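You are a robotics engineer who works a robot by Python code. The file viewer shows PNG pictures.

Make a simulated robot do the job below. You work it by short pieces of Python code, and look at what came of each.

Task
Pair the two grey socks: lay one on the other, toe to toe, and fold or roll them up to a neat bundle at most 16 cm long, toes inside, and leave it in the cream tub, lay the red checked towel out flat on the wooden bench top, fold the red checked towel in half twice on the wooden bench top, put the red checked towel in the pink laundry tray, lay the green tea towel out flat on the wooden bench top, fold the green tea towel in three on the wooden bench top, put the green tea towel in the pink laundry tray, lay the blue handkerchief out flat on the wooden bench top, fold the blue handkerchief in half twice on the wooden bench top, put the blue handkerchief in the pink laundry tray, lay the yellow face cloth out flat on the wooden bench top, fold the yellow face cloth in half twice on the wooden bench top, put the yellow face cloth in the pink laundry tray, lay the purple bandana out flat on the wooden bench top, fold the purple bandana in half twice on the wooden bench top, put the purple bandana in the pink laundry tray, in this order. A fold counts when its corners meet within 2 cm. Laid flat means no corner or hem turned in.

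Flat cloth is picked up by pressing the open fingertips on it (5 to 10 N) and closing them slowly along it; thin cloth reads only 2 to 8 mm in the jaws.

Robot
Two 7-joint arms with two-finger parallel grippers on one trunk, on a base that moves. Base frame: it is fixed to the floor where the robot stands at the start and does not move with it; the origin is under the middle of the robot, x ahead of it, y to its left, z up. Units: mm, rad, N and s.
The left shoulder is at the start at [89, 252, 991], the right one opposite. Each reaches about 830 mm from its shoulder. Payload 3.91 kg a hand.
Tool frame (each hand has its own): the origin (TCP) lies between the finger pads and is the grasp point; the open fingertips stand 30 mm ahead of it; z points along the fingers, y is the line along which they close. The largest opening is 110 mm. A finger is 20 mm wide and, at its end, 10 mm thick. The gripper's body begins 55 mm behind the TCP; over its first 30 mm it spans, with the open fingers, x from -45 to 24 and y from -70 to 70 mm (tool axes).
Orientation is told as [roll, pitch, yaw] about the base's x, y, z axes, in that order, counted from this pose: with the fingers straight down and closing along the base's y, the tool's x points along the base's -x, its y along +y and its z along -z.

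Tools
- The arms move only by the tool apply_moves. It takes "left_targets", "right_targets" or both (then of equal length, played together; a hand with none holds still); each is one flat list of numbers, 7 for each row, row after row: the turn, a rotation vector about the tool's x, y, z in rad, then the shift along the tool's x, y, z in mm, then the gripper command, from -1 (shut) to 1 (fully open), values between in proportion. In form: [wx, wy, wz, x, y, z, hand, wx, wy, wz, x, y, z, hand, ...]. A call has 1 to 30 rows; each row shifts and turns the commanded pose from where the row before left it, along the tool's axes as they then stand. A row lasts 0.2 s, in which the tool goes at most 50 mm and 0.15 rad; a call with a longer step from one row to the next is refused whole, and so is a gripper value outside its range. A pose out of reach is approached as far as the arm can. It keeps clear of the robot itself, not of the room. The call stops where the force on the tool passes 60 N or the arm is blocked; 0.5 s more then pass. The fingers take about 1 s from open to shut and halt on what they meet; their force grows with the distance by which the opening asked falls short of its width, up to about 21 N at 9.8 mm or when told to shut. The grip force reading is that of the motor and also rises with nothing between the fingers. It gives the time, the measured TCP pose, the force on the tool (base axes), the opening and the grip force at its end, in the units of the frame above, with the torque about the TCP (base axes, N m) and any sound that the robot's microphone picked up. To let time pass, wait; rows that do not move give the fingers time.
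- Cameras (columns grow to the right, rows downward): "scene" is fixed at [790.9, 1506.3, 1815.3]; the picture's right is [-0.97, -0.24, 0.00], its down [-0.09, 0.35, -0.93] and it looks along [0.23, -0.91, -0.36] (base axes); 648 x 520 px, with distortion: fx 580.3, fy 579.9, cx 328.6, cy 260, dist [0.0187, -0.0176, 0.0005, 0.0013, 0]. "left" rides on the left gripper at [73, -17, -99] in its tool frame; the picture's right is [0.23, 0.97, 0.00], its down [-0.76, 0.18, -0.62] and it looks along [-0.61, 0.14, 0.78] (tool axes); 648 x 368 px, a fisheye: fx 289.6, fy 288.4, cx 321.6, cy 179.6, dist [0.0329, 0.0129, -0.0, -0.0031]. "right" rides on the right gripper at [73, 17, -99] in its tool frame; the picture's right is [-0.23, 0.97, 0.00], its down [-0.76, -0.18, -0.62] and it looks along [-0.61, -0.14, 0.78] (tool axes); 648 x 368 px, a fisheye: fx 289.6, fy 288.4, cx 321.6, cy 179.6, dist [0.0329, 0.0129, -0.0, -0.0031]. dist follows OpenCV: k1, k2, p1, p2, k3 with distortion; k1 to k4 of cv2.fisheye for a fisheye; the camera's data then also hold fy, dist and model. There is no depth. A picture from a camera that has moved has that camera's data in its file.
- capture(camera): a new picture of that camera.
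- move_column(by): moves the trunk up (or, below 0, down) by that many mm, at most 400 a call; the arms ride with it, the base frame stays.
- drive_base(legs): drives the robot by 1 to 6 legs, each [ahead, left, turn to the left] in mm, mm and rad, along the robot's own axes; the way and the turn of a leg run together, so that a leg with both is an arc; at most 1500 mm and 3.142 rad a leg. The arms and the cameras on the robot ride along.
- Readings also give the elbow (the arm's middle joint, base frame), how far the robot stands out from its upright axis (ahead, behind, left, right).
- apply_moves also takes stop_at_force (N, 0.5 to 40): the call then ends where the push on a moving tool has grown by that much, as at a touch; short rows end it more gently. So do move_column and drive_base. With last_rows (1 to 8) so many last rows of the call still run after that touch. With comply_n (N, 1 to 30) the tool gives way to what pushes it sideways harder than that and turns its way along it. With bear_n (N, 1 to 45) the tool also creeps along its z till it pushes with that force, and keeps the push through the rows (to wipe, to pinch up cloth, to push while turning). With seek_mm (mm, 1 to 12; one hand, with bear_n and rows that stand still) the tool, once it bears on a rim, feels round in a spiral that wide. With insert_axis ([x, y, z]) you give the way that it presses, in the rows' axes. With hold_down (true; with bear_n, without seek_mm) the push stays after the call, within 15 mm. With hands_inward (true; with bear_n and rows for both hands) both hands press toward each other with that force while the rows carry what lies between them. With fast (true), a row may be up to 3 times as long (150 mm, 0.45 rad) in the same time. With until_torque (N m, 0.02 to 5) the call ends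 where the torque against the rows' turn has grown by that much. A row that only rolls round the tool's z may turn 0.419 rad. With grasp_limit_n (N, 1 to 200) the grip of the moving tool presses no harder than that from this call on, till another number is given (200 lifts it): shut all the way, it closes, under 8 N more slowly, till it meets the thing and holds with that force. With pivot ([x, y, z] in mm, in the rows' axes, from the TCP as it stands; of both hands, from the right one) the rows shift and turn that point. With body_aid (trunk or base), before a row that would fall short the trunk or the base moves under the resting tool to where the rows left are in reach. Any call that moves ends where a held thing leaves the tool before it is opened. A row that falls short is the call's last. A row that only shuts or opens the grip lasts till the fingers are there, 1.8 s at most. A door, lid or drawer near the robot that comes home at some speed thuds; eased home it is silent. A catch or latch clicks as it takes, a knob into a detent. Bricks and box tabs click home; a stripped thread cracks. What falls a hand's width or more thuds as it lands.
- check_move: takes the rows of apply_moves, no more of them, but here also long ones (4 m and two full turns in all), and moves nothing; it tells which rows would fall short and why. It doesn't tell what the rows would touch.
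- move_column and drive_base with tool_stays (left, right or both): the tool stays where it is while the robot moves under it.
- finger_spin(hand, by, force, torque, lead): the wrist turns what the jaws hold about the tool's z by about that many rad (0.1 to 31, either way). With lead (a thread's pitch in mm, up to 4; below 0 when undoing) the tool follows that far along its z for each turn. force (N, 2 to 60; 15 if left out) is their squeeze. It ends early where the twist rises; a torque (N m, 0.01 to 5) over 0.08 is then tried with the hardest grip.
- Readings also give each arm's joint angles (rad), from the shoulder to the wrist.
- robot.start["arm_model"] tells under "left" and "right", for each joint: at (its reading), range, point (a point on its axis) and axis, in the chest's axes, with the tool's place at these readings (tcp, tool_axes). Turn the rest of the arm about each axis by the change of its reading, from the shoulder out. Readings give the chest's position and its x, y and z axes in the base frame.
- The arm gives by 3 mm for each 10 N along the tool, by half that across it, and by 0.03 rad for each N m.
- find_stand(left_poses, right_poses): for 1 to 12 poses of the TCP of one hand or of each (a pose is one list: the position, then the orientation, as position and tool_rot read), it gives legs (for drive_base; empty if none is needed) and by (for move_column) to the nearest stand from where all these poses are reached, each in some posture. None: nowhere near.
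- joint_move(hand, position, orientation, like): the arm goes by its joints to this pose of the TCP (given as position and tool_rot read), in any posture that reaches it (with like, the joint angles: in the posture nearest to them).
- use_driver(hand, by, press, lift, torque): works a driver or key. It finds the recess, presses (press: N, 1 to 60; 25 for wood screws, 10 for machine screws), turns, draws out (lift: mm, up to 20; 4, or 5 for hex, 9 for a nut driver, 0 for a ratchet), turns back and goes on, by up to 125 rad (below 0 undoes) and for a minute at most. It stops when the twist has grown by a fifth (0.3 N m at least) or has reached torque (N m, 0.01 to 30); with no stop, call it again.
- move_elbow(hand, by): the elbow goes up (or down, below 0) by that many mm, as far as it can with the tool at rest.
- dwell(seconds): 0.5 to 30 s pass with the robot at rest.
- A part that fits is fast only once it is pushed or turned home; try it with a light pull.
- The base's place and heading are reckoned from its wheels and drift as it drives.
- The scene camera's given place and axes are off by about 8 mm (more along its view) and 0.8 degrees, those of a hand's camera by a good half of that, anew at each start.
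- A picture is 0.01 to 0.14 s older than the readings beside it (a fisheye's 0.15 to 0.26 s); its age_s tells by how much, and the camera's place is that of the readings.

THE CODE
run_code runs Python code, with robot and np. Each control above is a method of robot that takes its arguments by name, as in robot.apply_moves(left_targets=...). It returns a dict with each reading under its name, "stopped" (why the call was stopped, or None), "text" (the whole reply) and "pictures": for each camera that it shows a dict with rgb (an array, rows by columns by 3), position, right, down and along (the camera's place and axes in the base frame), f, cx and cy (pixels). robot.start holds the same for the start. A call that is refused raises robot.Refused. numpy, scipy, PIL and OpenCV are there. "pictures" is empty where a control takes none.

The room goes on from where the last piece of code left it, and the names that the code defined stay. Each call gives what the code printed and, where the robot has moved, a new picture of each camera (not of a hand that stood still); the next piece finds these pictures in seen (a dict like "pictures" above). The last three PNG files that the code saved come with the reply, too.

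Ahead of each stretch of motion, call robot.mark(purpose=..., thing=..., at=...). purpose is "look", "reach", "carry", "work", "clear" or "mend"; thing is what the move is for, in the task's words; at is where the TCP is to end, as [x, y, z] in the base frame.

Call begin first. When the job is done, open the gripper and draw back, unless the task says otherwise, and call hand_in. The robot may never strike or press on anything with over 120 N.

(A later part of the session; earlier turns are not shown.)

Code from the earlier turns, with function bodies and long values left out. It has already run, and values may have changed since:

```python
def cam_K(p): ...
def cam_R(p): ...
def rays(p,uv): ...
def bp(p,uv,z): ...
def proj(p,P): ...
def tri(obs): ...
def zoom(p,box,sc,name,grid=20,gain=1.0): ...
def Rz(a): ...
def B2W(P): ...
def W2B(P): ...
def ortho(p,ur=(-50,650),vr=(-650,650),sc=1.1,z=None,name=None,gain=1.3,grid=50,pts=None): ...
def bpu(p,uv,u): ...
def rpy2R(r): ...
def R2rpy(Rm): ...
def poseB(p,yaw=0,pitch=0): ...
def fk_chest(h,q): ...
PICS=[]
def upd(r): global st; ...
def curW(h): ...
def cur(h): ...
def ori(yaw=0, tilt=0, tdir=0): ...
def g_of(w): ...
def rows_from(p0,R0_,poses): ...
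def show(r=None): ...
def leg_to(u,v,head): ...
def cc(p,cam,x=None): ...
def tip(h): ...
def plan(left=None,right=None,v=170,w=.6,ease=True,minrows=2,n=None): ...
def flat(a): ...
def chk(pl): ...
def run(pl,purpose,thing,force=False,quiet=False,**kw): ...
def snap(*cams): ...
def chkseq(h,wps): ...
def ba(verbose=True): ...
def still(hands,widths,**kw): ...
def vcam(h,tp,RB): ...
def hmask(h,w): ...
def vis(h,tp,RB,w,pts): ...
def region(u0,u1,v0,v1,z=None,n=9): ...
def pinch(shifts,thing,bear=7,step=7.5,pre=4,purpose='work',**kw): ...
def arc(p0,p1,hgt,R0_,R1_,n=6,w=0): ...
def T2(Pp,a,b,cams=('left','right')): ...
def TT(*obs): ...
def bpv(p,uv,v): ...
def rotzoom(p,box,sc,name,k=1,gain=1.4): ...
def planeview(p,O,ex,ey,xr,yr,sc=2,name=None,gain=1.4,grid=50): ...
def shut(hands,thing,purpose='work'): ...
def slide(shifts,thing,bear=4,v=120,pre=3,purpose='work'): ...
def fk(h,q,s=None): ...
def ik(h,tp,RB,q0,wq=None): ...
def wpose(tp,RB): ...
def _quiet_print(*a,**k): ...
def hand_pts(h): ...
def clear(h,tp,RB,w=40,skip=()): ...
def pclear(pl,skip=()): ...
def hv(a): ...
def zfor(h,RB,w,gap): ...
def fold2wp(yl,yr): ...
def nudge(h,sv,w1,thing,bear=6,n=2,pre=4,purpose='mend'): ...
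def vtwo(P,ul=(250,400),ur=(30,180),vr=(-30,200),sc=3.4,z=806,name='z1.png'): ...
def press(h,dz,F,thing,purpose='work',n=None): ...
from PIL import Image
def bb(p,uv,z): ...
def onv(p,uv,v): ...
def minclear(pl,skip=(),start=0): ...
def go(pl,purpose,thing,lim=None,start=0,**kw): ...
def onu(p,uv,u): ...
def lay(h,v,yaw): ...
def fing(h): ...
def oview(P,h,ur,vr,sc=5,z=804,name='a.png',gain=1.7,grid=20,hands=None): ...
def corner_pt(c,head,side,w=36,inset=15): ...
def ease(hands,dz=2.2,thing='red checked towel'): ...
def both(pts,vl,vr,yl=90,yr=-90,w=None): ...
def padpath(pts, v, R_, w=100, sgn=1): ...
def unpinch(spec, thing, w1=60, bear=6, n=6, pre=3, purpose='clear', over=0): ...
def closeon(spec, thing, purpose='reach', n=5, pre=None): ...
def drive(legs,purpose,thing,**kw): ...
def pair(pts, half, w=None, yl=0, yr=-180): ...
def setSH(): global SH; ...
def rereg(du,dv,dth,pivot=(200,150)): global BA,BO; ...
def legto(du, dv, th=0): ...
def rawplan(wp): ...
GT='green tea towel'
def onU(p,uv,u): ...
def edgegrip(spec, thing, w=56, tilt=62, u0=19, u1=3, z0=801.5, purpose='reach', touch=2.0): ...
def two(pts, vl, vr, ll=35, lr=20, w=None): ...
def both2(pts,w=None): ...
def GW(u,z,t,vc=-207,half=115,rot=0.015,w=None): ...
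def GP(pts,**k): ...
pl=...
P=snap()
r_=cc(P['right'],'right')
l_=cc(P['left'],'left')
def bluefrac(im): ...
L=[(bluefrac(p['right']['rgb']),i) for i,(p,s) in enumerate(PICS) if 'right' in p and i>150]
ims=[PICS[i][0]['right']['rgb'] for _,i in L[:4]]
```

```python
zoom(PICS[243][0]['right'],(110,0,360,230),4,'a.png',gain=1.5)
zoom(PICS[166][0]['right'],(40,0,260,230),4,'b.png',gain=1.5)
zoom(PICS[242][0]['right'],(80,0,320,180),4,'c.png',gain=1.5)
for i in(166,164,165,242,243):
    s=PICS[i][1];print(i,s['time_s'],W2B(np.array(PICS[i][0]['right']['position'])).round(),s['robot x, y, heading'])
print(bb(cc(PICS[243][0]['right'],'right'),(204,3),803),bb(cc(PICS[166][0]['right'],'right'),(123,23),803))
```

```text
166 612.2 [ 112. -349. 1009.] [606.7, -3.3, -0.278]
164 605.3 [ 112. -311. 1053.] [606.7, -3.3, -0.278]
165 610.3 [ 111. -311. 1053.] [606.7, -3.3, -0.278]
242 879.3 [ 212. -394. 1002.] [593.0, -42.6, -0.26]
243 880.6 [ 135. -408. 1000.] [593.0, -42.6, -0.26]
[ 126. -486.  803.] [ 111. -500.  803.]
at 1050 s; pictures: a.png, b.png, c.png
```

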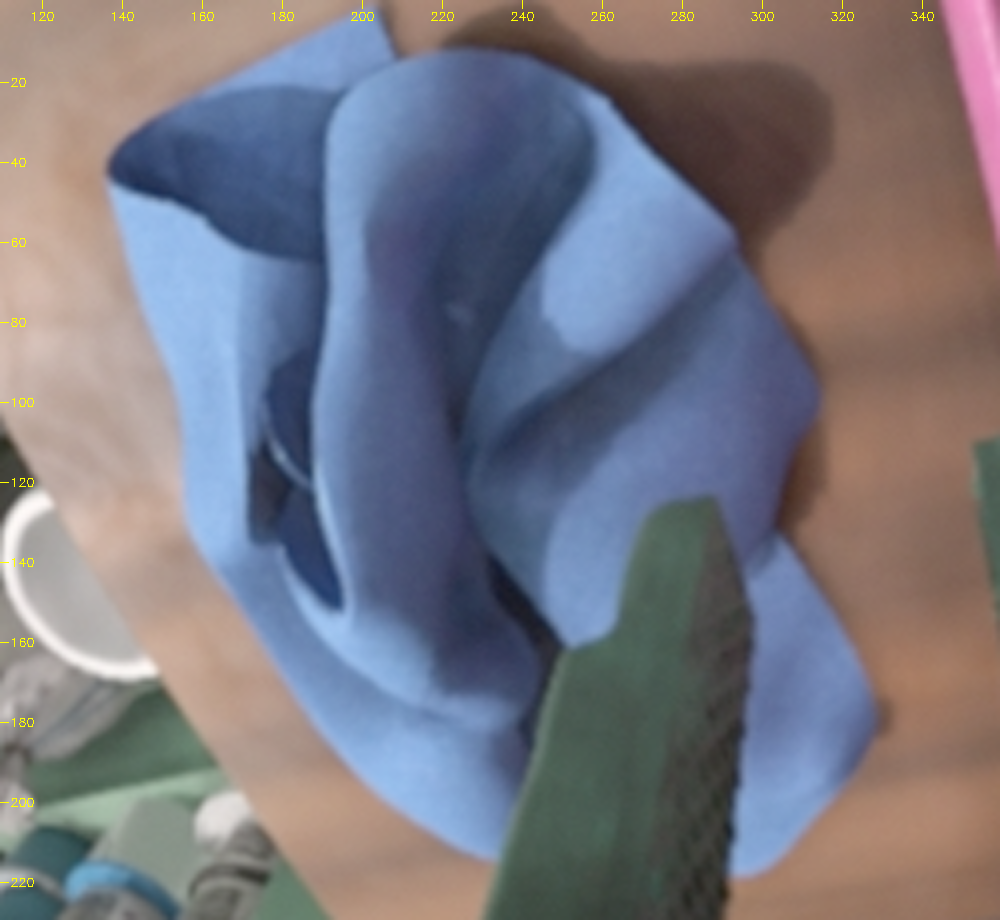

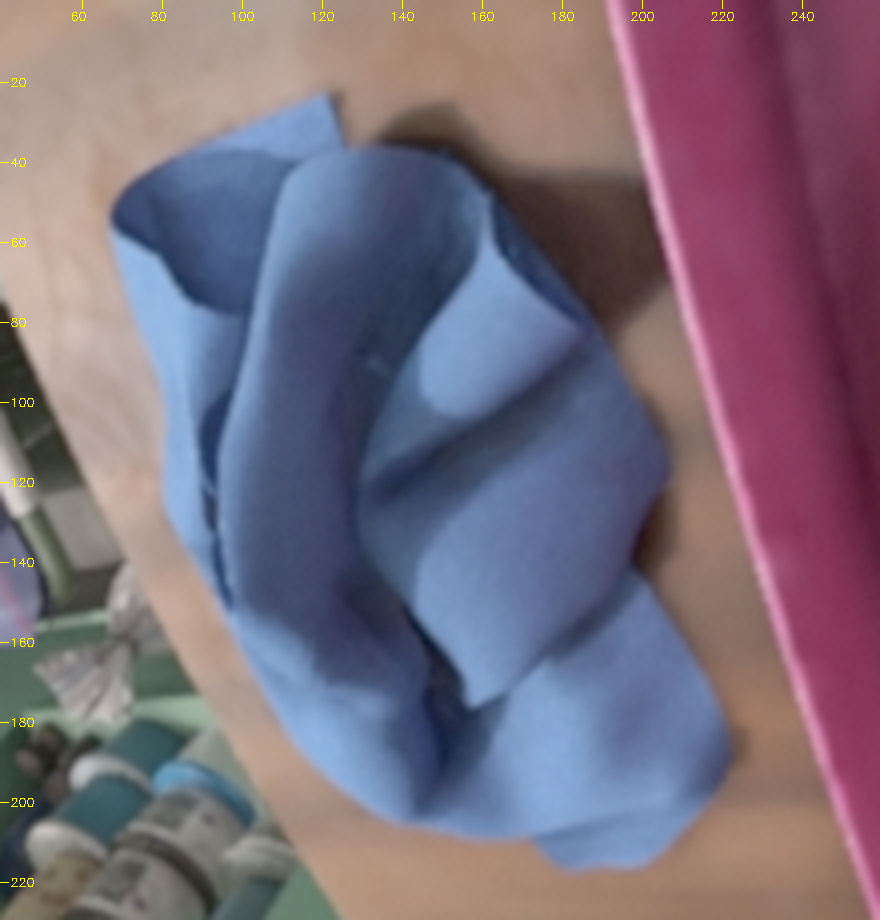

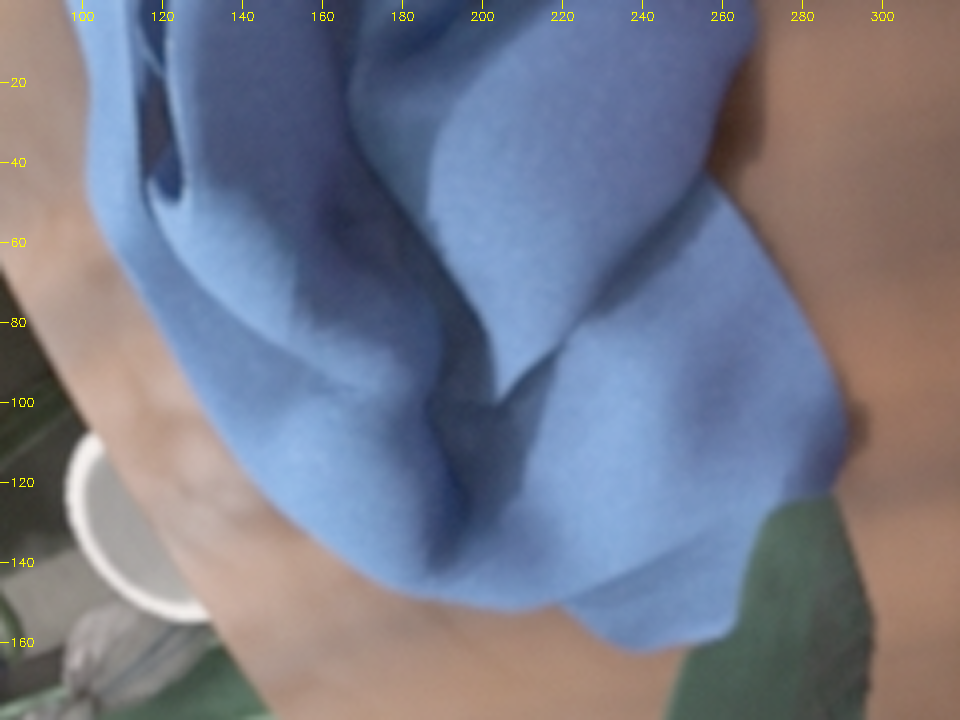

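```python
p242,p243,p166=[PICS[i][0]['right'] for i in(242,243,166)]
print('B',TT((p242,'right',(204,99)),(p243,'right',(250,160))))
sc=[p['scene'] for p,s in PICS if 'scene' in p and abs(s['time_s']-1025.7)<1][-1]
print('flower',TT((sc,'scene',(480,310)),(p243,'right',(10,55))))
s_=cc(sc,'scene')
for z in(700,750,800):print(z,bb(s_,(463,348),z),bb(s_,(510,358),z),bb(cc(P['scene'],'scene'),(648,396),z))
zoom(sc,(420,240,560,400),6,'a.png',gain=1.2)
zoom(P['right'],(0,200,200,368),5,'b.png',gain=1.3)
zoom(p243,(0,0,200,200),5,'c.png',gain=1.3)
```

```text
B (array([ 283., -524.,  757.]), [2.1, 2.1])
flower (array([  37., -849.,  702.]), [7.1, 7.1])
700 [   7. -516.  700.] [-165. -530.  700.] [-613. -509.  700.]
750 [ -15. -429.  750.] [-178. -442.  750.] [-607. -422.  750.]
800 [ -36. -343.  800.] [-192. -355.  800.] [-601. -336.  800.]
at 1050 s; pictures: a.png, b.png, c.png
```

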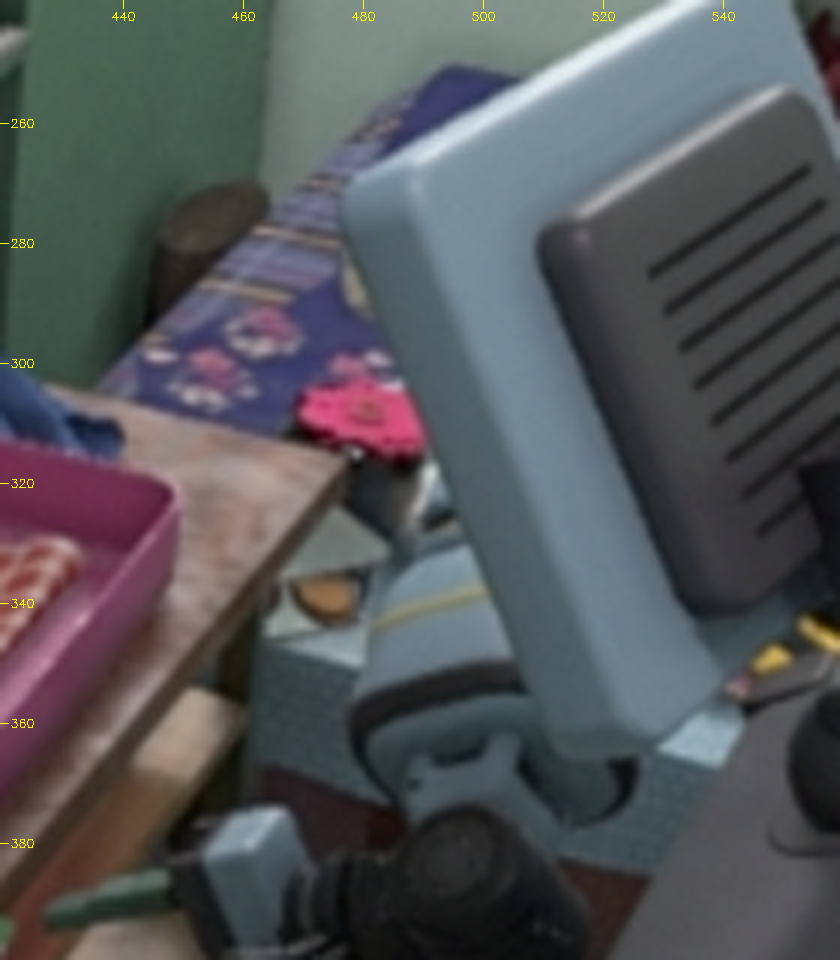

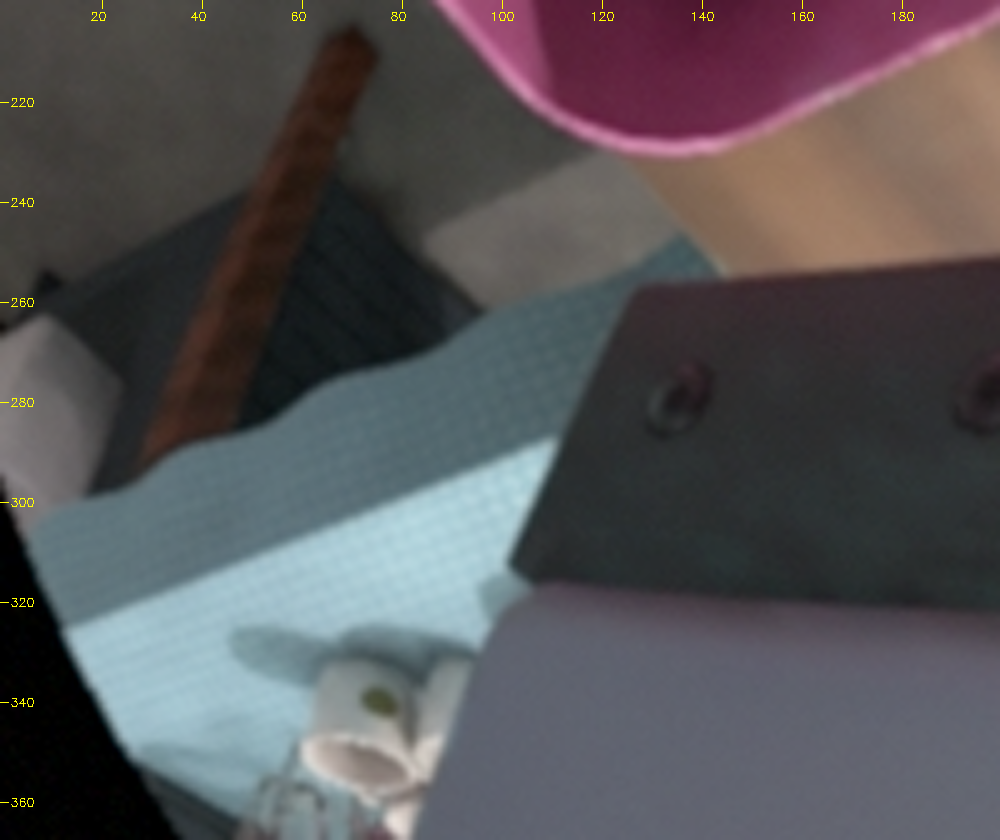

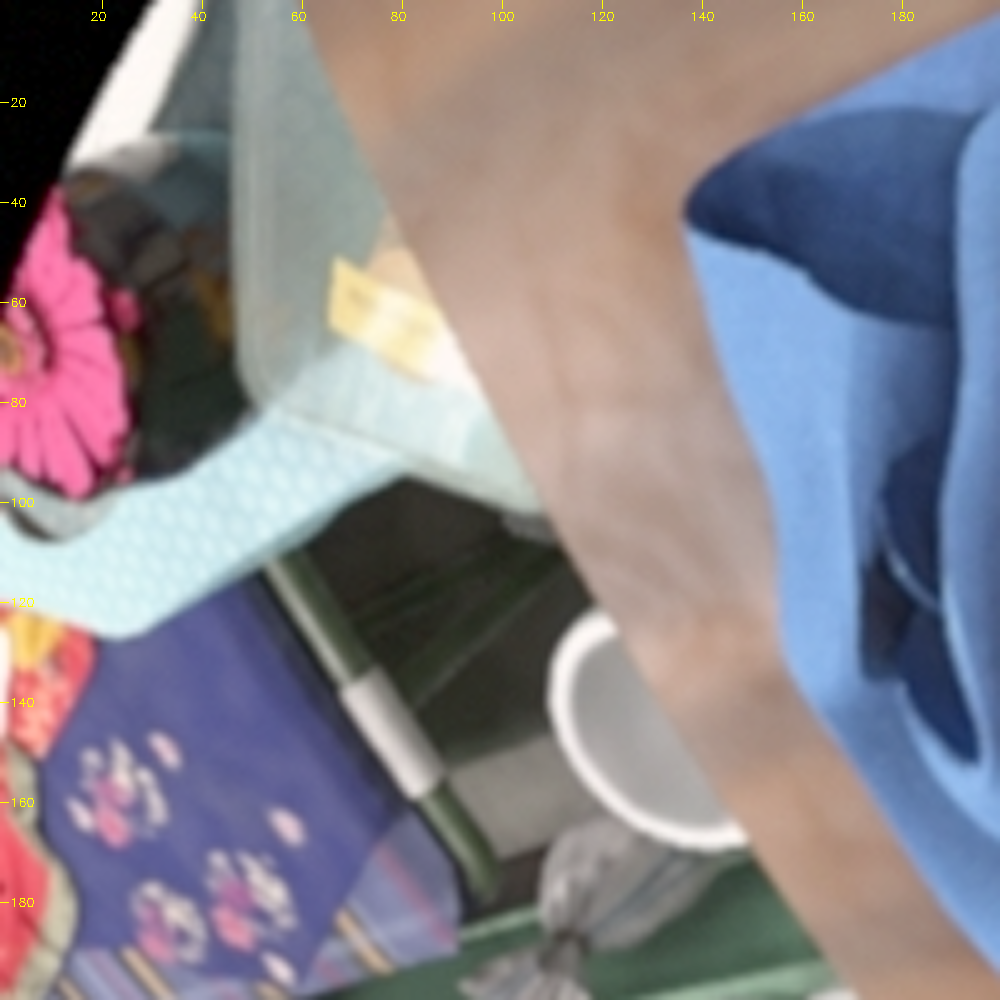

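```python
BH='blue handkerchief'
pl=plan(right=[((190,-410,945),ori(-50,12,0),36),((135,-505,905),ori(-10,0,0),36)],v=170,w=.8)
print(chk(pl))
go(pl,'reach',BH)
P=snap('right')
Image.fromarray(P['right']['rgb']).resize((1296,736)).save('a.png')
oview(P,'right',(60,360),(-620,-380),sc=3.5,z=803,name='b.png')
```

```text
every row is in reach
{'r.reach': 383}
rows 12
t 1052.4 stopped: None
left: tcp[206.7 -96.9 957.7] tip[217.9 -96.5 929.9] z[ 0.37  0.02 -0.93] y[-0.93 -0.02 -0.37] w=33.5 gf=0.0 F=[0.0, -0.4, 0.3] q=[ 2.62  0.32 -1.6   1.87 -1.54  1.56  0.01] el=[ 102.  207. 1126.]
right: tcp[ 134.1 -505.   934. ] tip[ 134. -505.  904.] z[-0.  0. -1.] y[0.17 0.99 0.  ] w=35.0 gf=0.1 F=[-0.1, -0.1, 0.8] q=[ 2.54  1.32 -1.54  2.05 -1.32  1.85 -2.21] el=[ -96. -686. 1035.]
at 1052 s; pictures: scene, right, a.png, b.png
```

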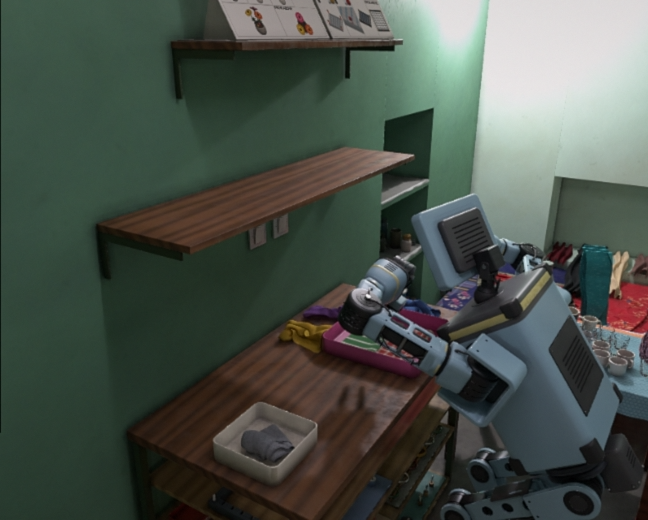

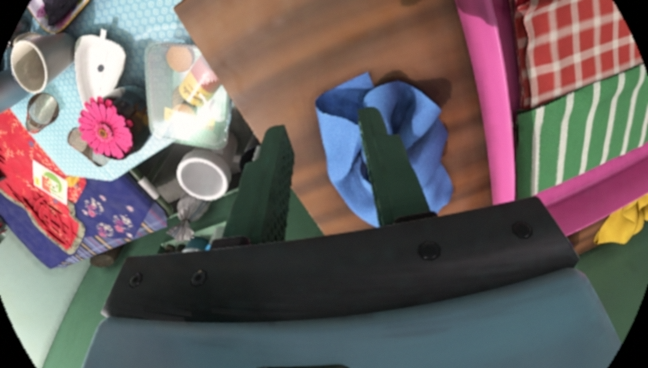

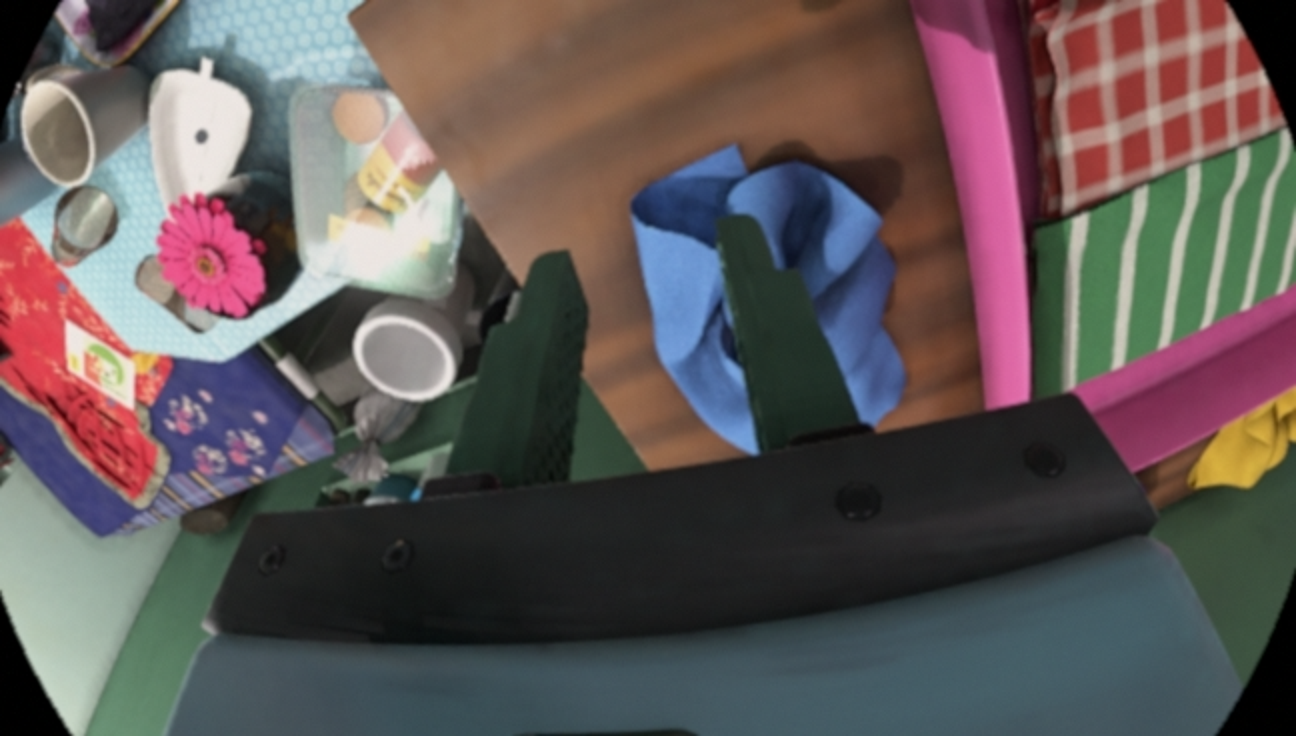

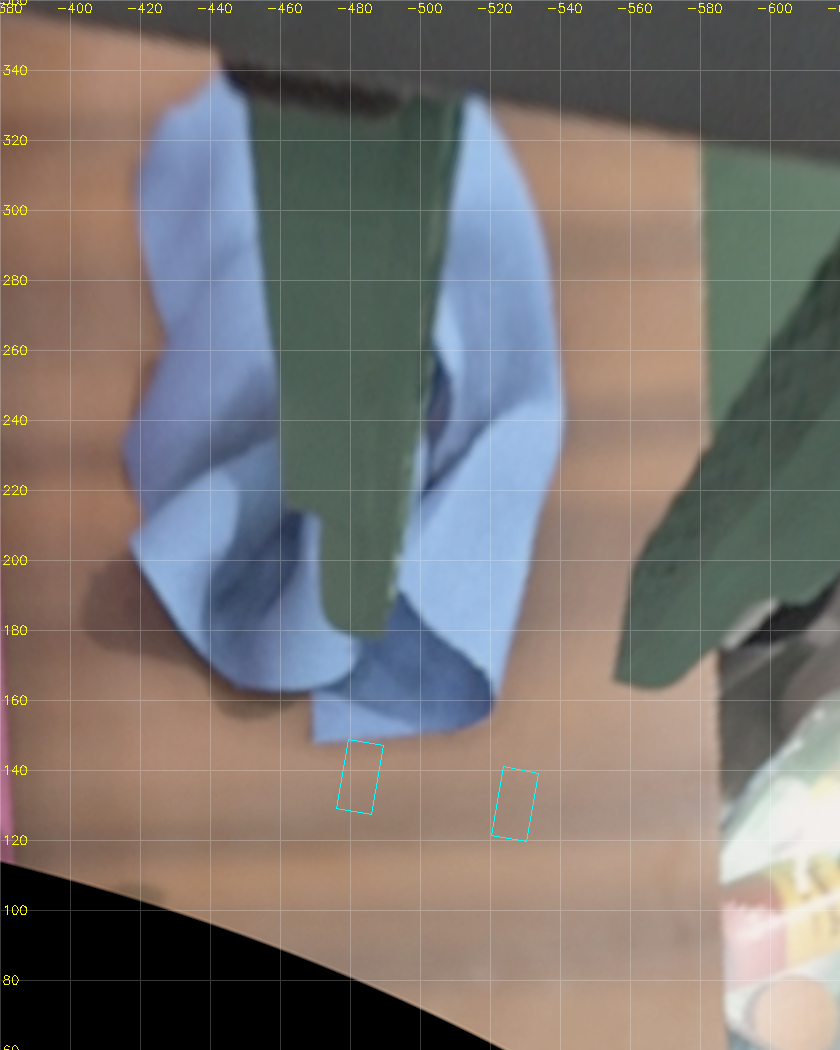

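```python
pl=plan(right=[((143,-495,835),ori(3,0,0),30),((149,-495,815),ori(4,0,0),30),((151,-495,806),ori(4,0,0),30)],v=130)
go(pl,'reach',BH)
P=snap('right')
Image.fromarray(P['right']['rgb']).resize((1296,736)).save('a.png')
oview(P,'right',(110,230),(-560,-430),sc=6,z=802,name='b.png',grid=10)
```

```text
{'r.reach': 376, 'r.ftip': 5.0, 'r.trayR': 44}
rows 6
t 1054.0 stopped: None
left: tcp[206.6 -97.  957.9] tip[217.8 -96.6 930.1] z[ 0.37  0.02 -0.93] y[-0.93 -0.02 -0.37] w=33.5 gf=0.1 F=[0.2, -0.7, 0.9] q=[ 2.63  0.32 -1.6   1.87 -1.53  1.56  0.01] el=[ 100.  207. 1128.]
right: tcp[ 149.5 -495.   839. ] tip[ 149.6 -495.   809. ] z[ 0.  0. -1.] y[-0.06  1.    0.  ] w=30.3 gf=0.1 F=[-0.4, -0.3, 0.4] q=[ 2.4   1.31 -1.68  2.09 -1.49  1.61 -2.44] el=[ -93. -686. 1011.]
at 1054 s; pictures: scene, right, a.png, b.png
```

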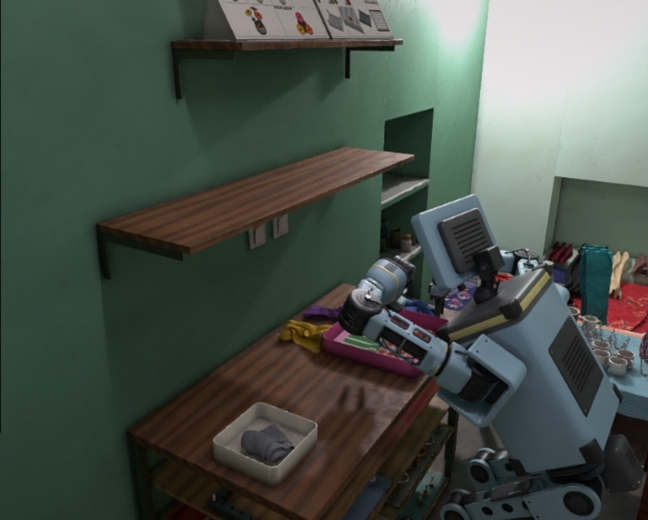

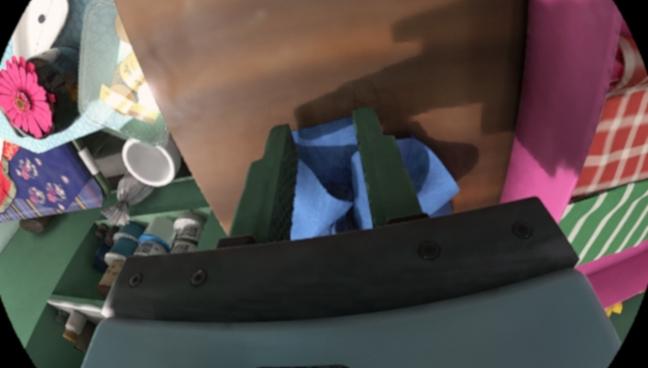

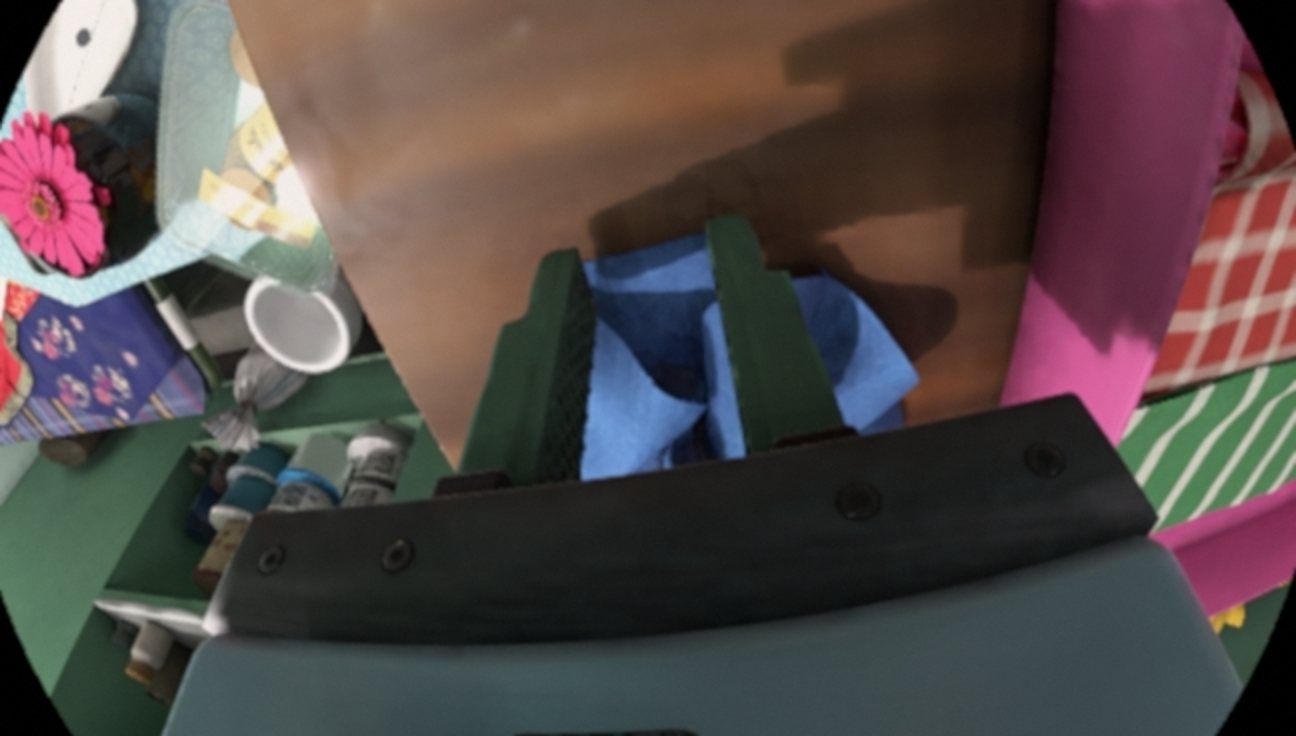

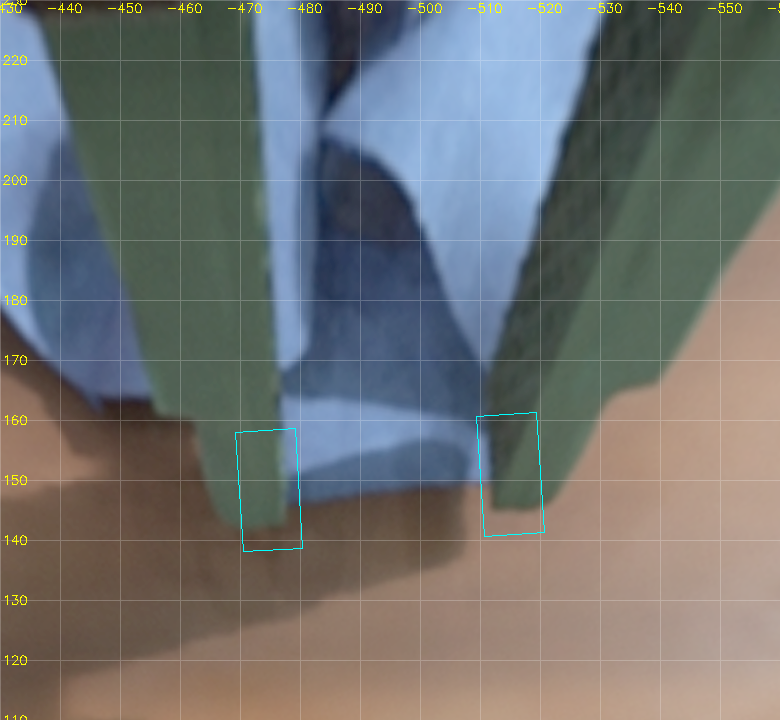

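```python
pinch({'right':(1,0,0)},BH,bear=7,step=6,pre=5,purpose='reach')
P=snap('right')
Image.fromarray(P['right']['rgb']).resize((1296,736)).save('a.png')
```

```text
t 1061.9 stopped: None
left: tcp[207.3 -97.2 957.4] tip[218.6 -96.7 929.6] z[ 0.37  0.02 -0.93] y[-0.93 -0.02 -0.37] w=33.5 gf=0.0 F=[-1.0, 0.5, 0.2] q=[ 2.63  0.32 -1.6   1.87 -1.53  1.56  0.01] el=[ 100.  207. 1128.]
right: tcp[ 152.2 -494.4  830.8] tip[ 152.4 -494.4  800.8] z[ 0.01  0.   -1.  ] y[-0.06  1.    0.  ] w=1.5 gf=2.2 F=[-1.3, 1.7, 6.7] q=[ 2.38  1.31 -1.68  2.09 -1.51  1.59 -2.44] el=[ -94. -687. 1012.]
at 1062 s; pictures: scene, right, a.png
```

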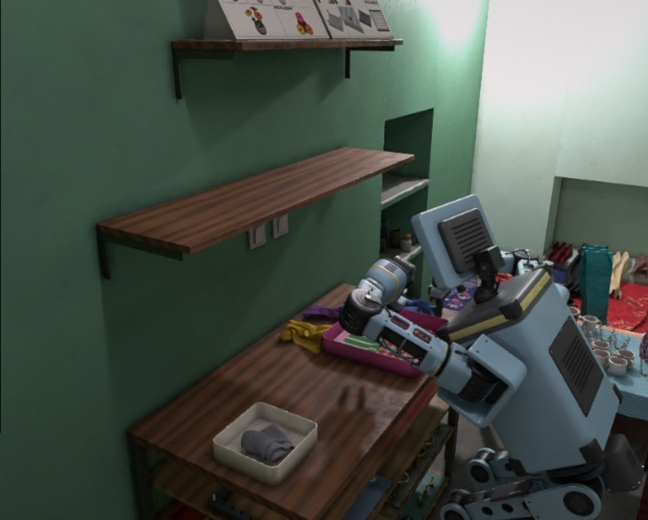

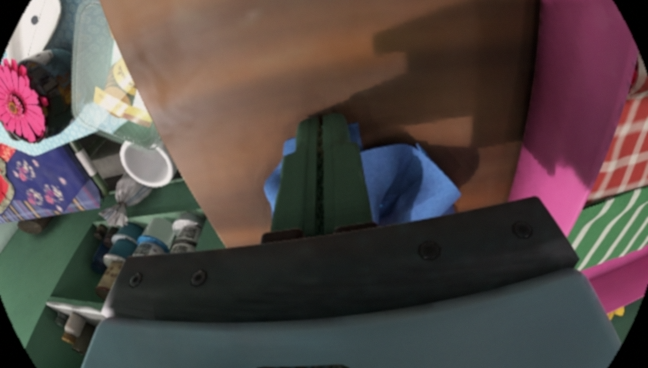

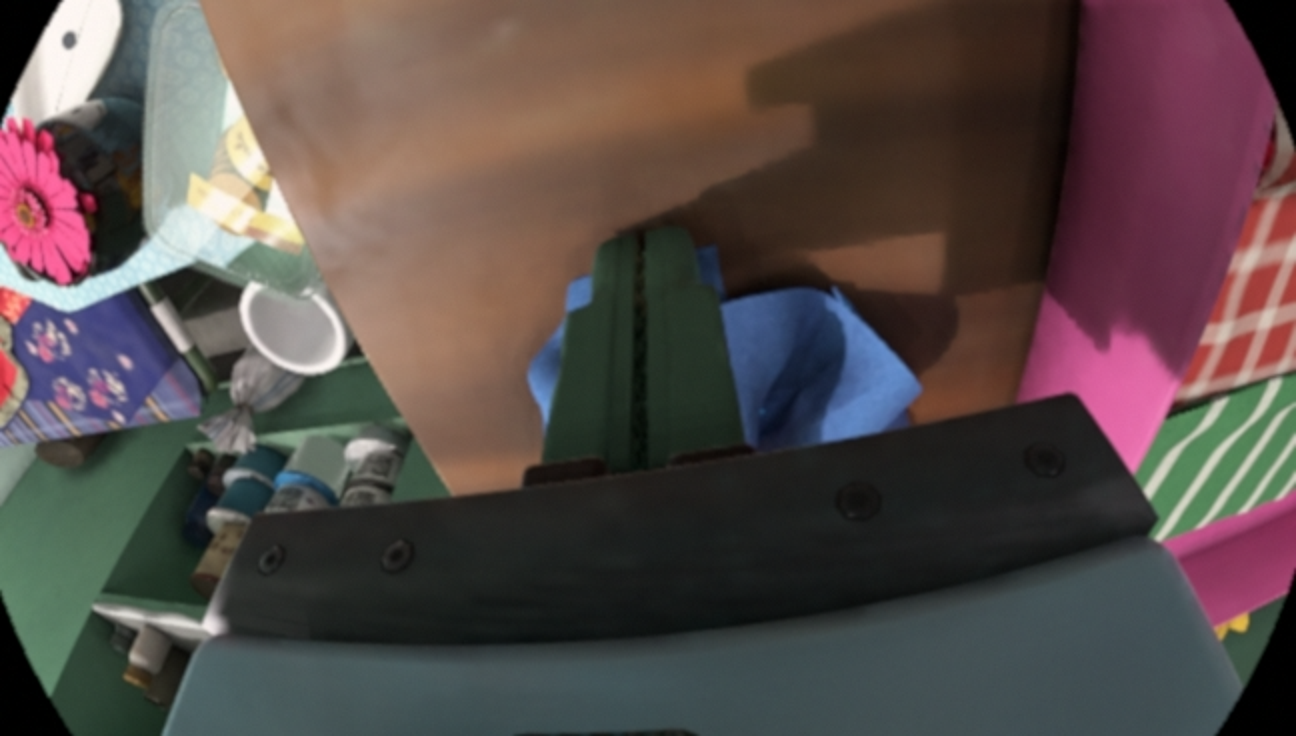

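```python
pl=plan(right=[((150,-494,815),ori(4,0,0),0),((150,-492,870),ori(0,5,0),0),((165,-488,950),ori(-10,14,0),0)],v=140)
go(pl,'carry',BH)
P=snap('right','scene')
Image.fromarray(P['right']['rgb']).resize((1296,736)).save('a.png')
zoom(P['scene'],(330,220,510,360),6,'c.png',gain=1.3)
```

```text
{'r.reach': 370, 'r.ftip': 7.6, 'r.trayR': 45}
rows 7
t 1063.8 stopped: None
left: tcp[207.8 -97.5 957.2] tip[219.1 -97.  929.4] z[ 0.37  0.02 -0.93] y[-0.93 -0.02 -0.37] w=33.5 gf=0.1 F=[-0.4, -0.1, 0.5] q=[ 2.63  0.32 -1.6   1.87 -1.53  1.56  0.01] el=[ 100.  207. 1128.]
right: tcp[ 158.2 -487.7  978. ] tip[ 165.4 -487.7  948.9] z[ 0.24  0.   -0.97] y[0.17 0.98 0.04] w=0.1 gf=0.0 F=[-0.8, 0.3, -0.1] q=[ 2.63  1.3  -1.5   2.09 -1.39  1.77 -2.17] el=[ -95. -683. 1044.]
at 1064 s; pictures: scene, right, a.png, c.png
```

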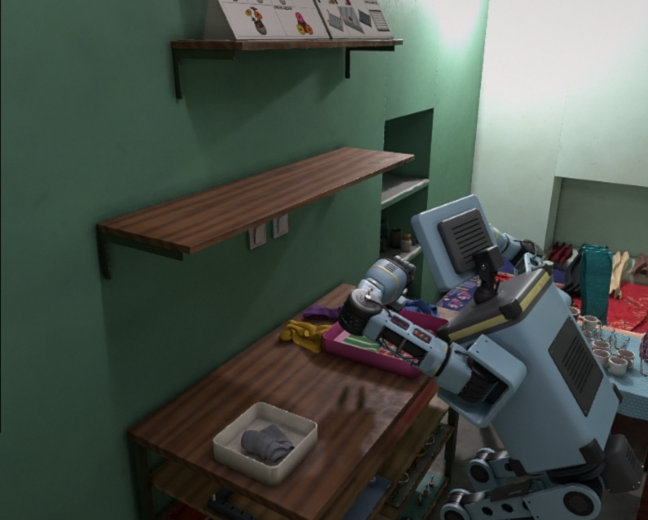

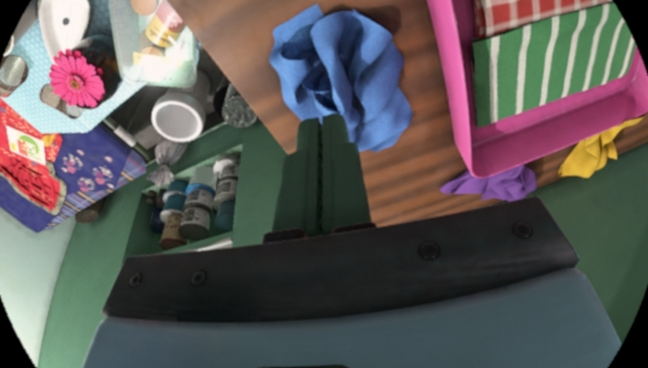

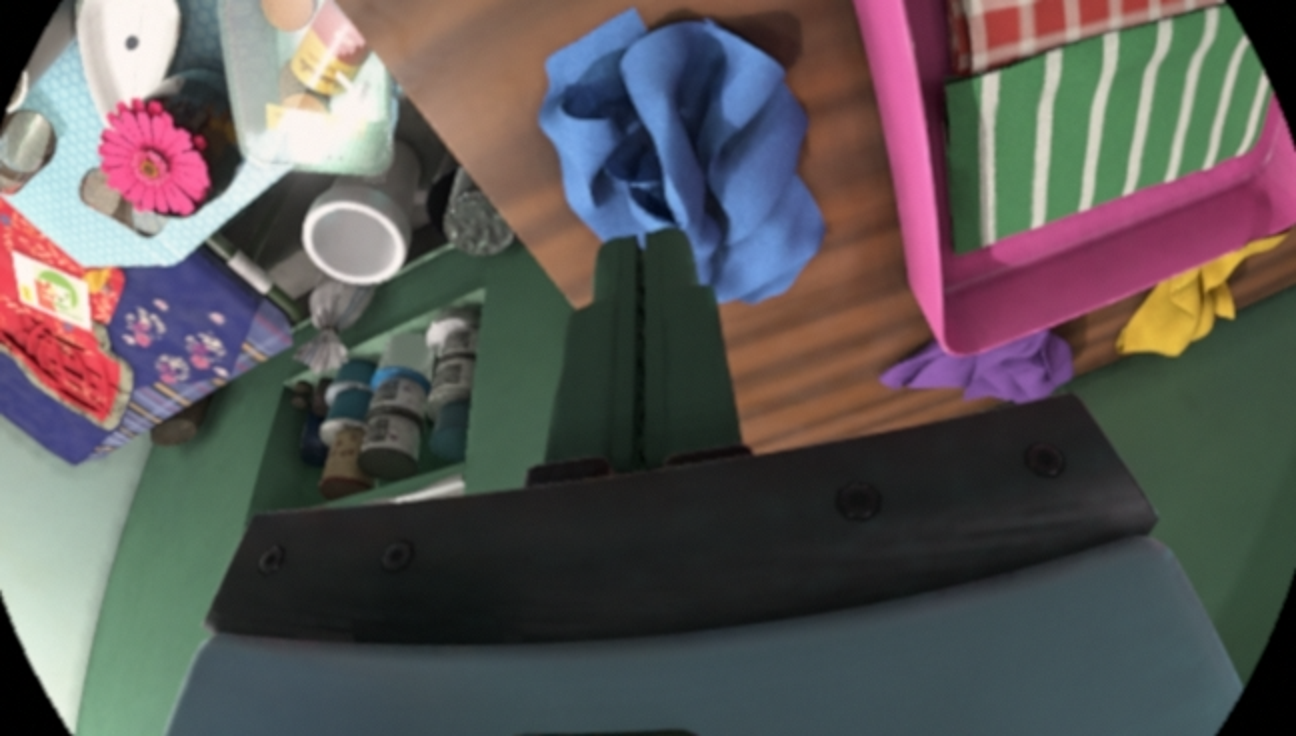

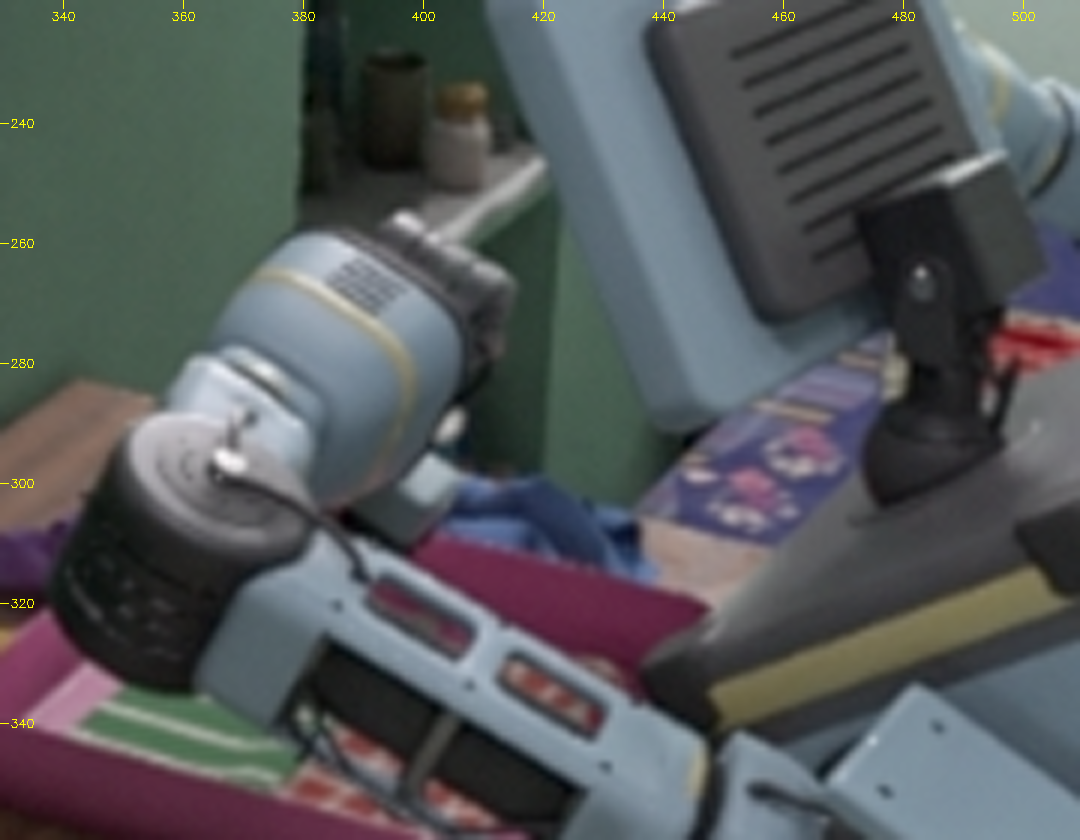

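```python
zoom(P['right'],(255,0,425,165),6,'a.png',gain=1.6,grid=10)
oview(P,'right',(110,360),(-600,-390),sc=4.2,z=802,name='b.png',grid=20)
Pb1=P
```

```text
at 1064 s; pictures: a.png, b.png
```

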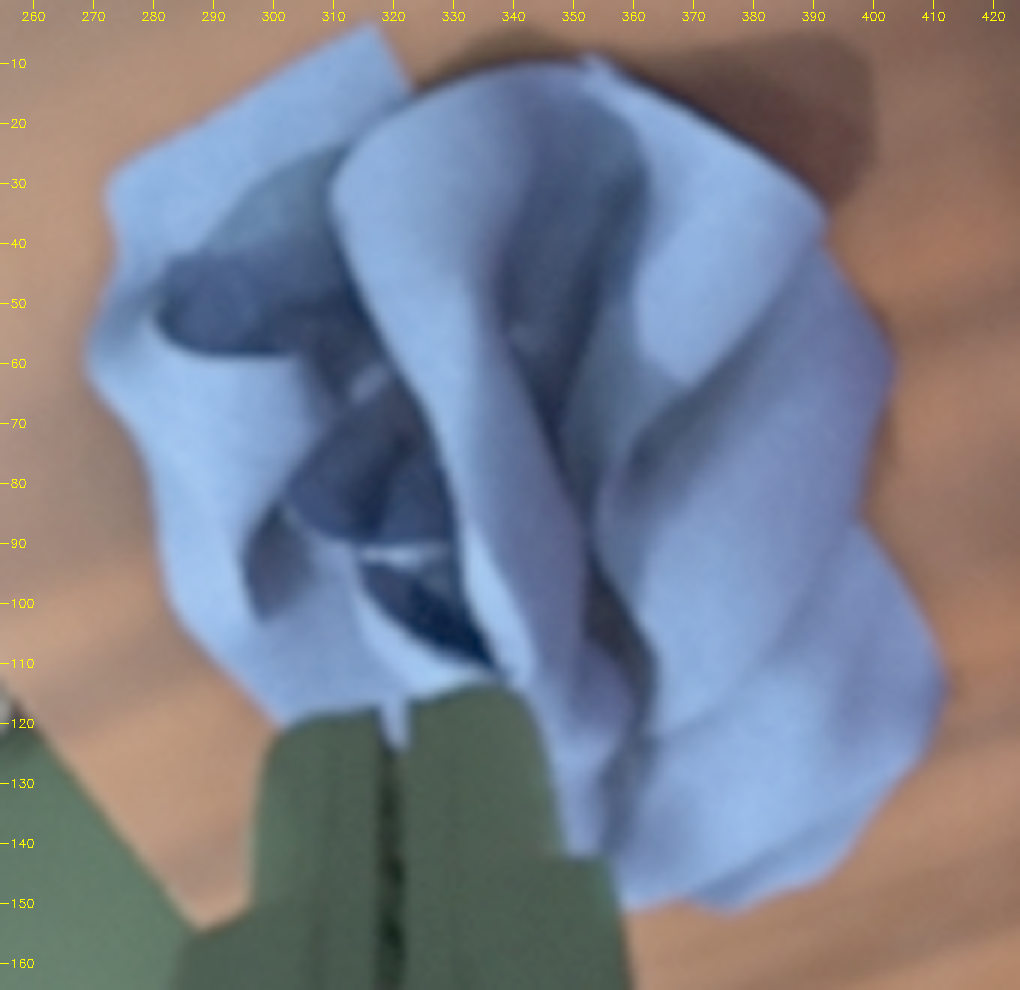

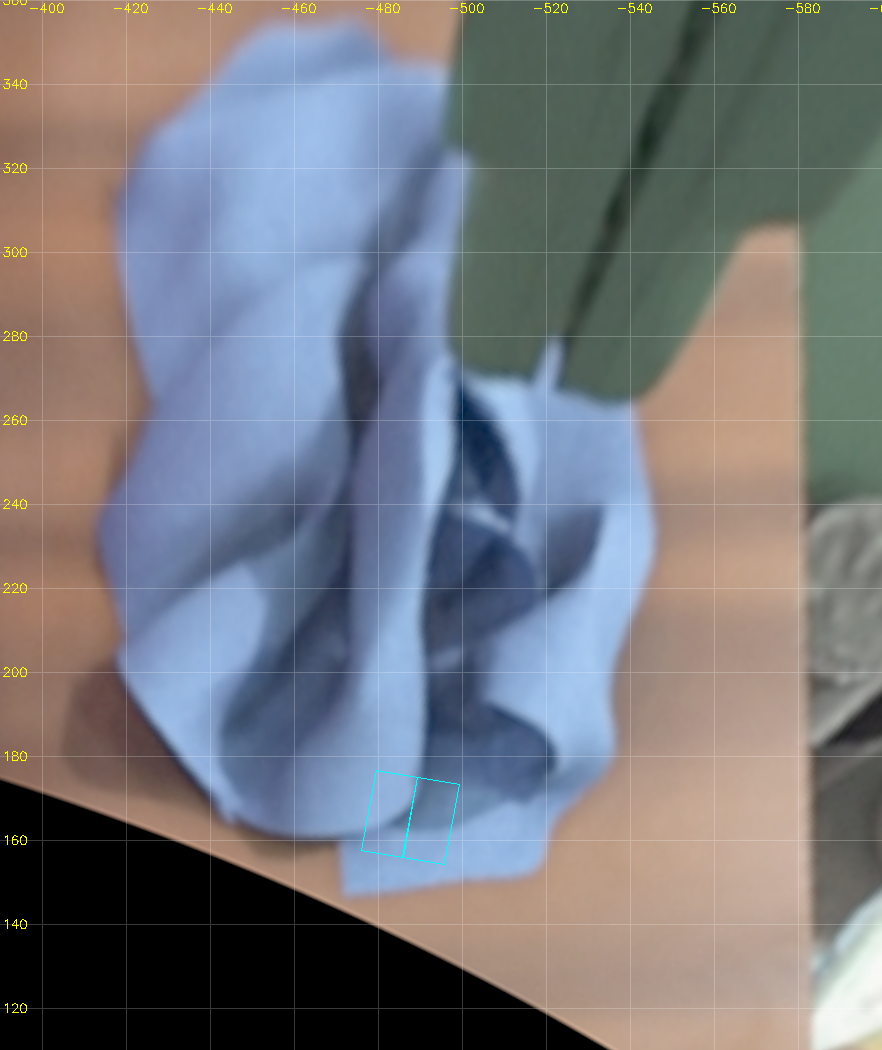

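```python
R_=ori(4,2,180)
pl=plan(right=[((146,-497,860),ori(2,0,0),30),((145,-497,815),R_,30),((149,-497,805),R_,30),((158,-497,804),R_,30)],v=130)
go(pl,'mend',BH)
P=snap('right')
oview(P,'right',(110,230),(-560,-430),sc=6,z=802,name='b.png',grid=10)
```

```text
{'r.reach': 383, 'r.ftip': 2.6, 'r.trayR': 43}
rows 8
t 1065.9 stopped: None
left: tcp[207.7 -97.4 957.3] tip[218.9 -96.9 929.5] z[ 0.37  0.02 -0.93] y[-0.93 -0.02 -0.37] w=33.5 gf=0.0 F=[0.5, -0.5, -0.3] q=[ 2.63  0.32 -1.6   1.87 -1.54  1.56  0.01] el=[ 103.  203. 1130.]
right: tcp[ 158.3 -495.4  834.2] tip[ 157.3 -495.4  804.2] z[-0.03 -0.   -1.  ] y[-0.07  1.    0.  ] w=30.6 gf=0.1 F=[0.2, -0.6, -0.3] q=[ 2.36  1.28 -1.66  2.04 -1.48  1.63 -2.46] el=[ -79. -683. 1013.]
at 1066 s; pictures: scene, right, b.png
```

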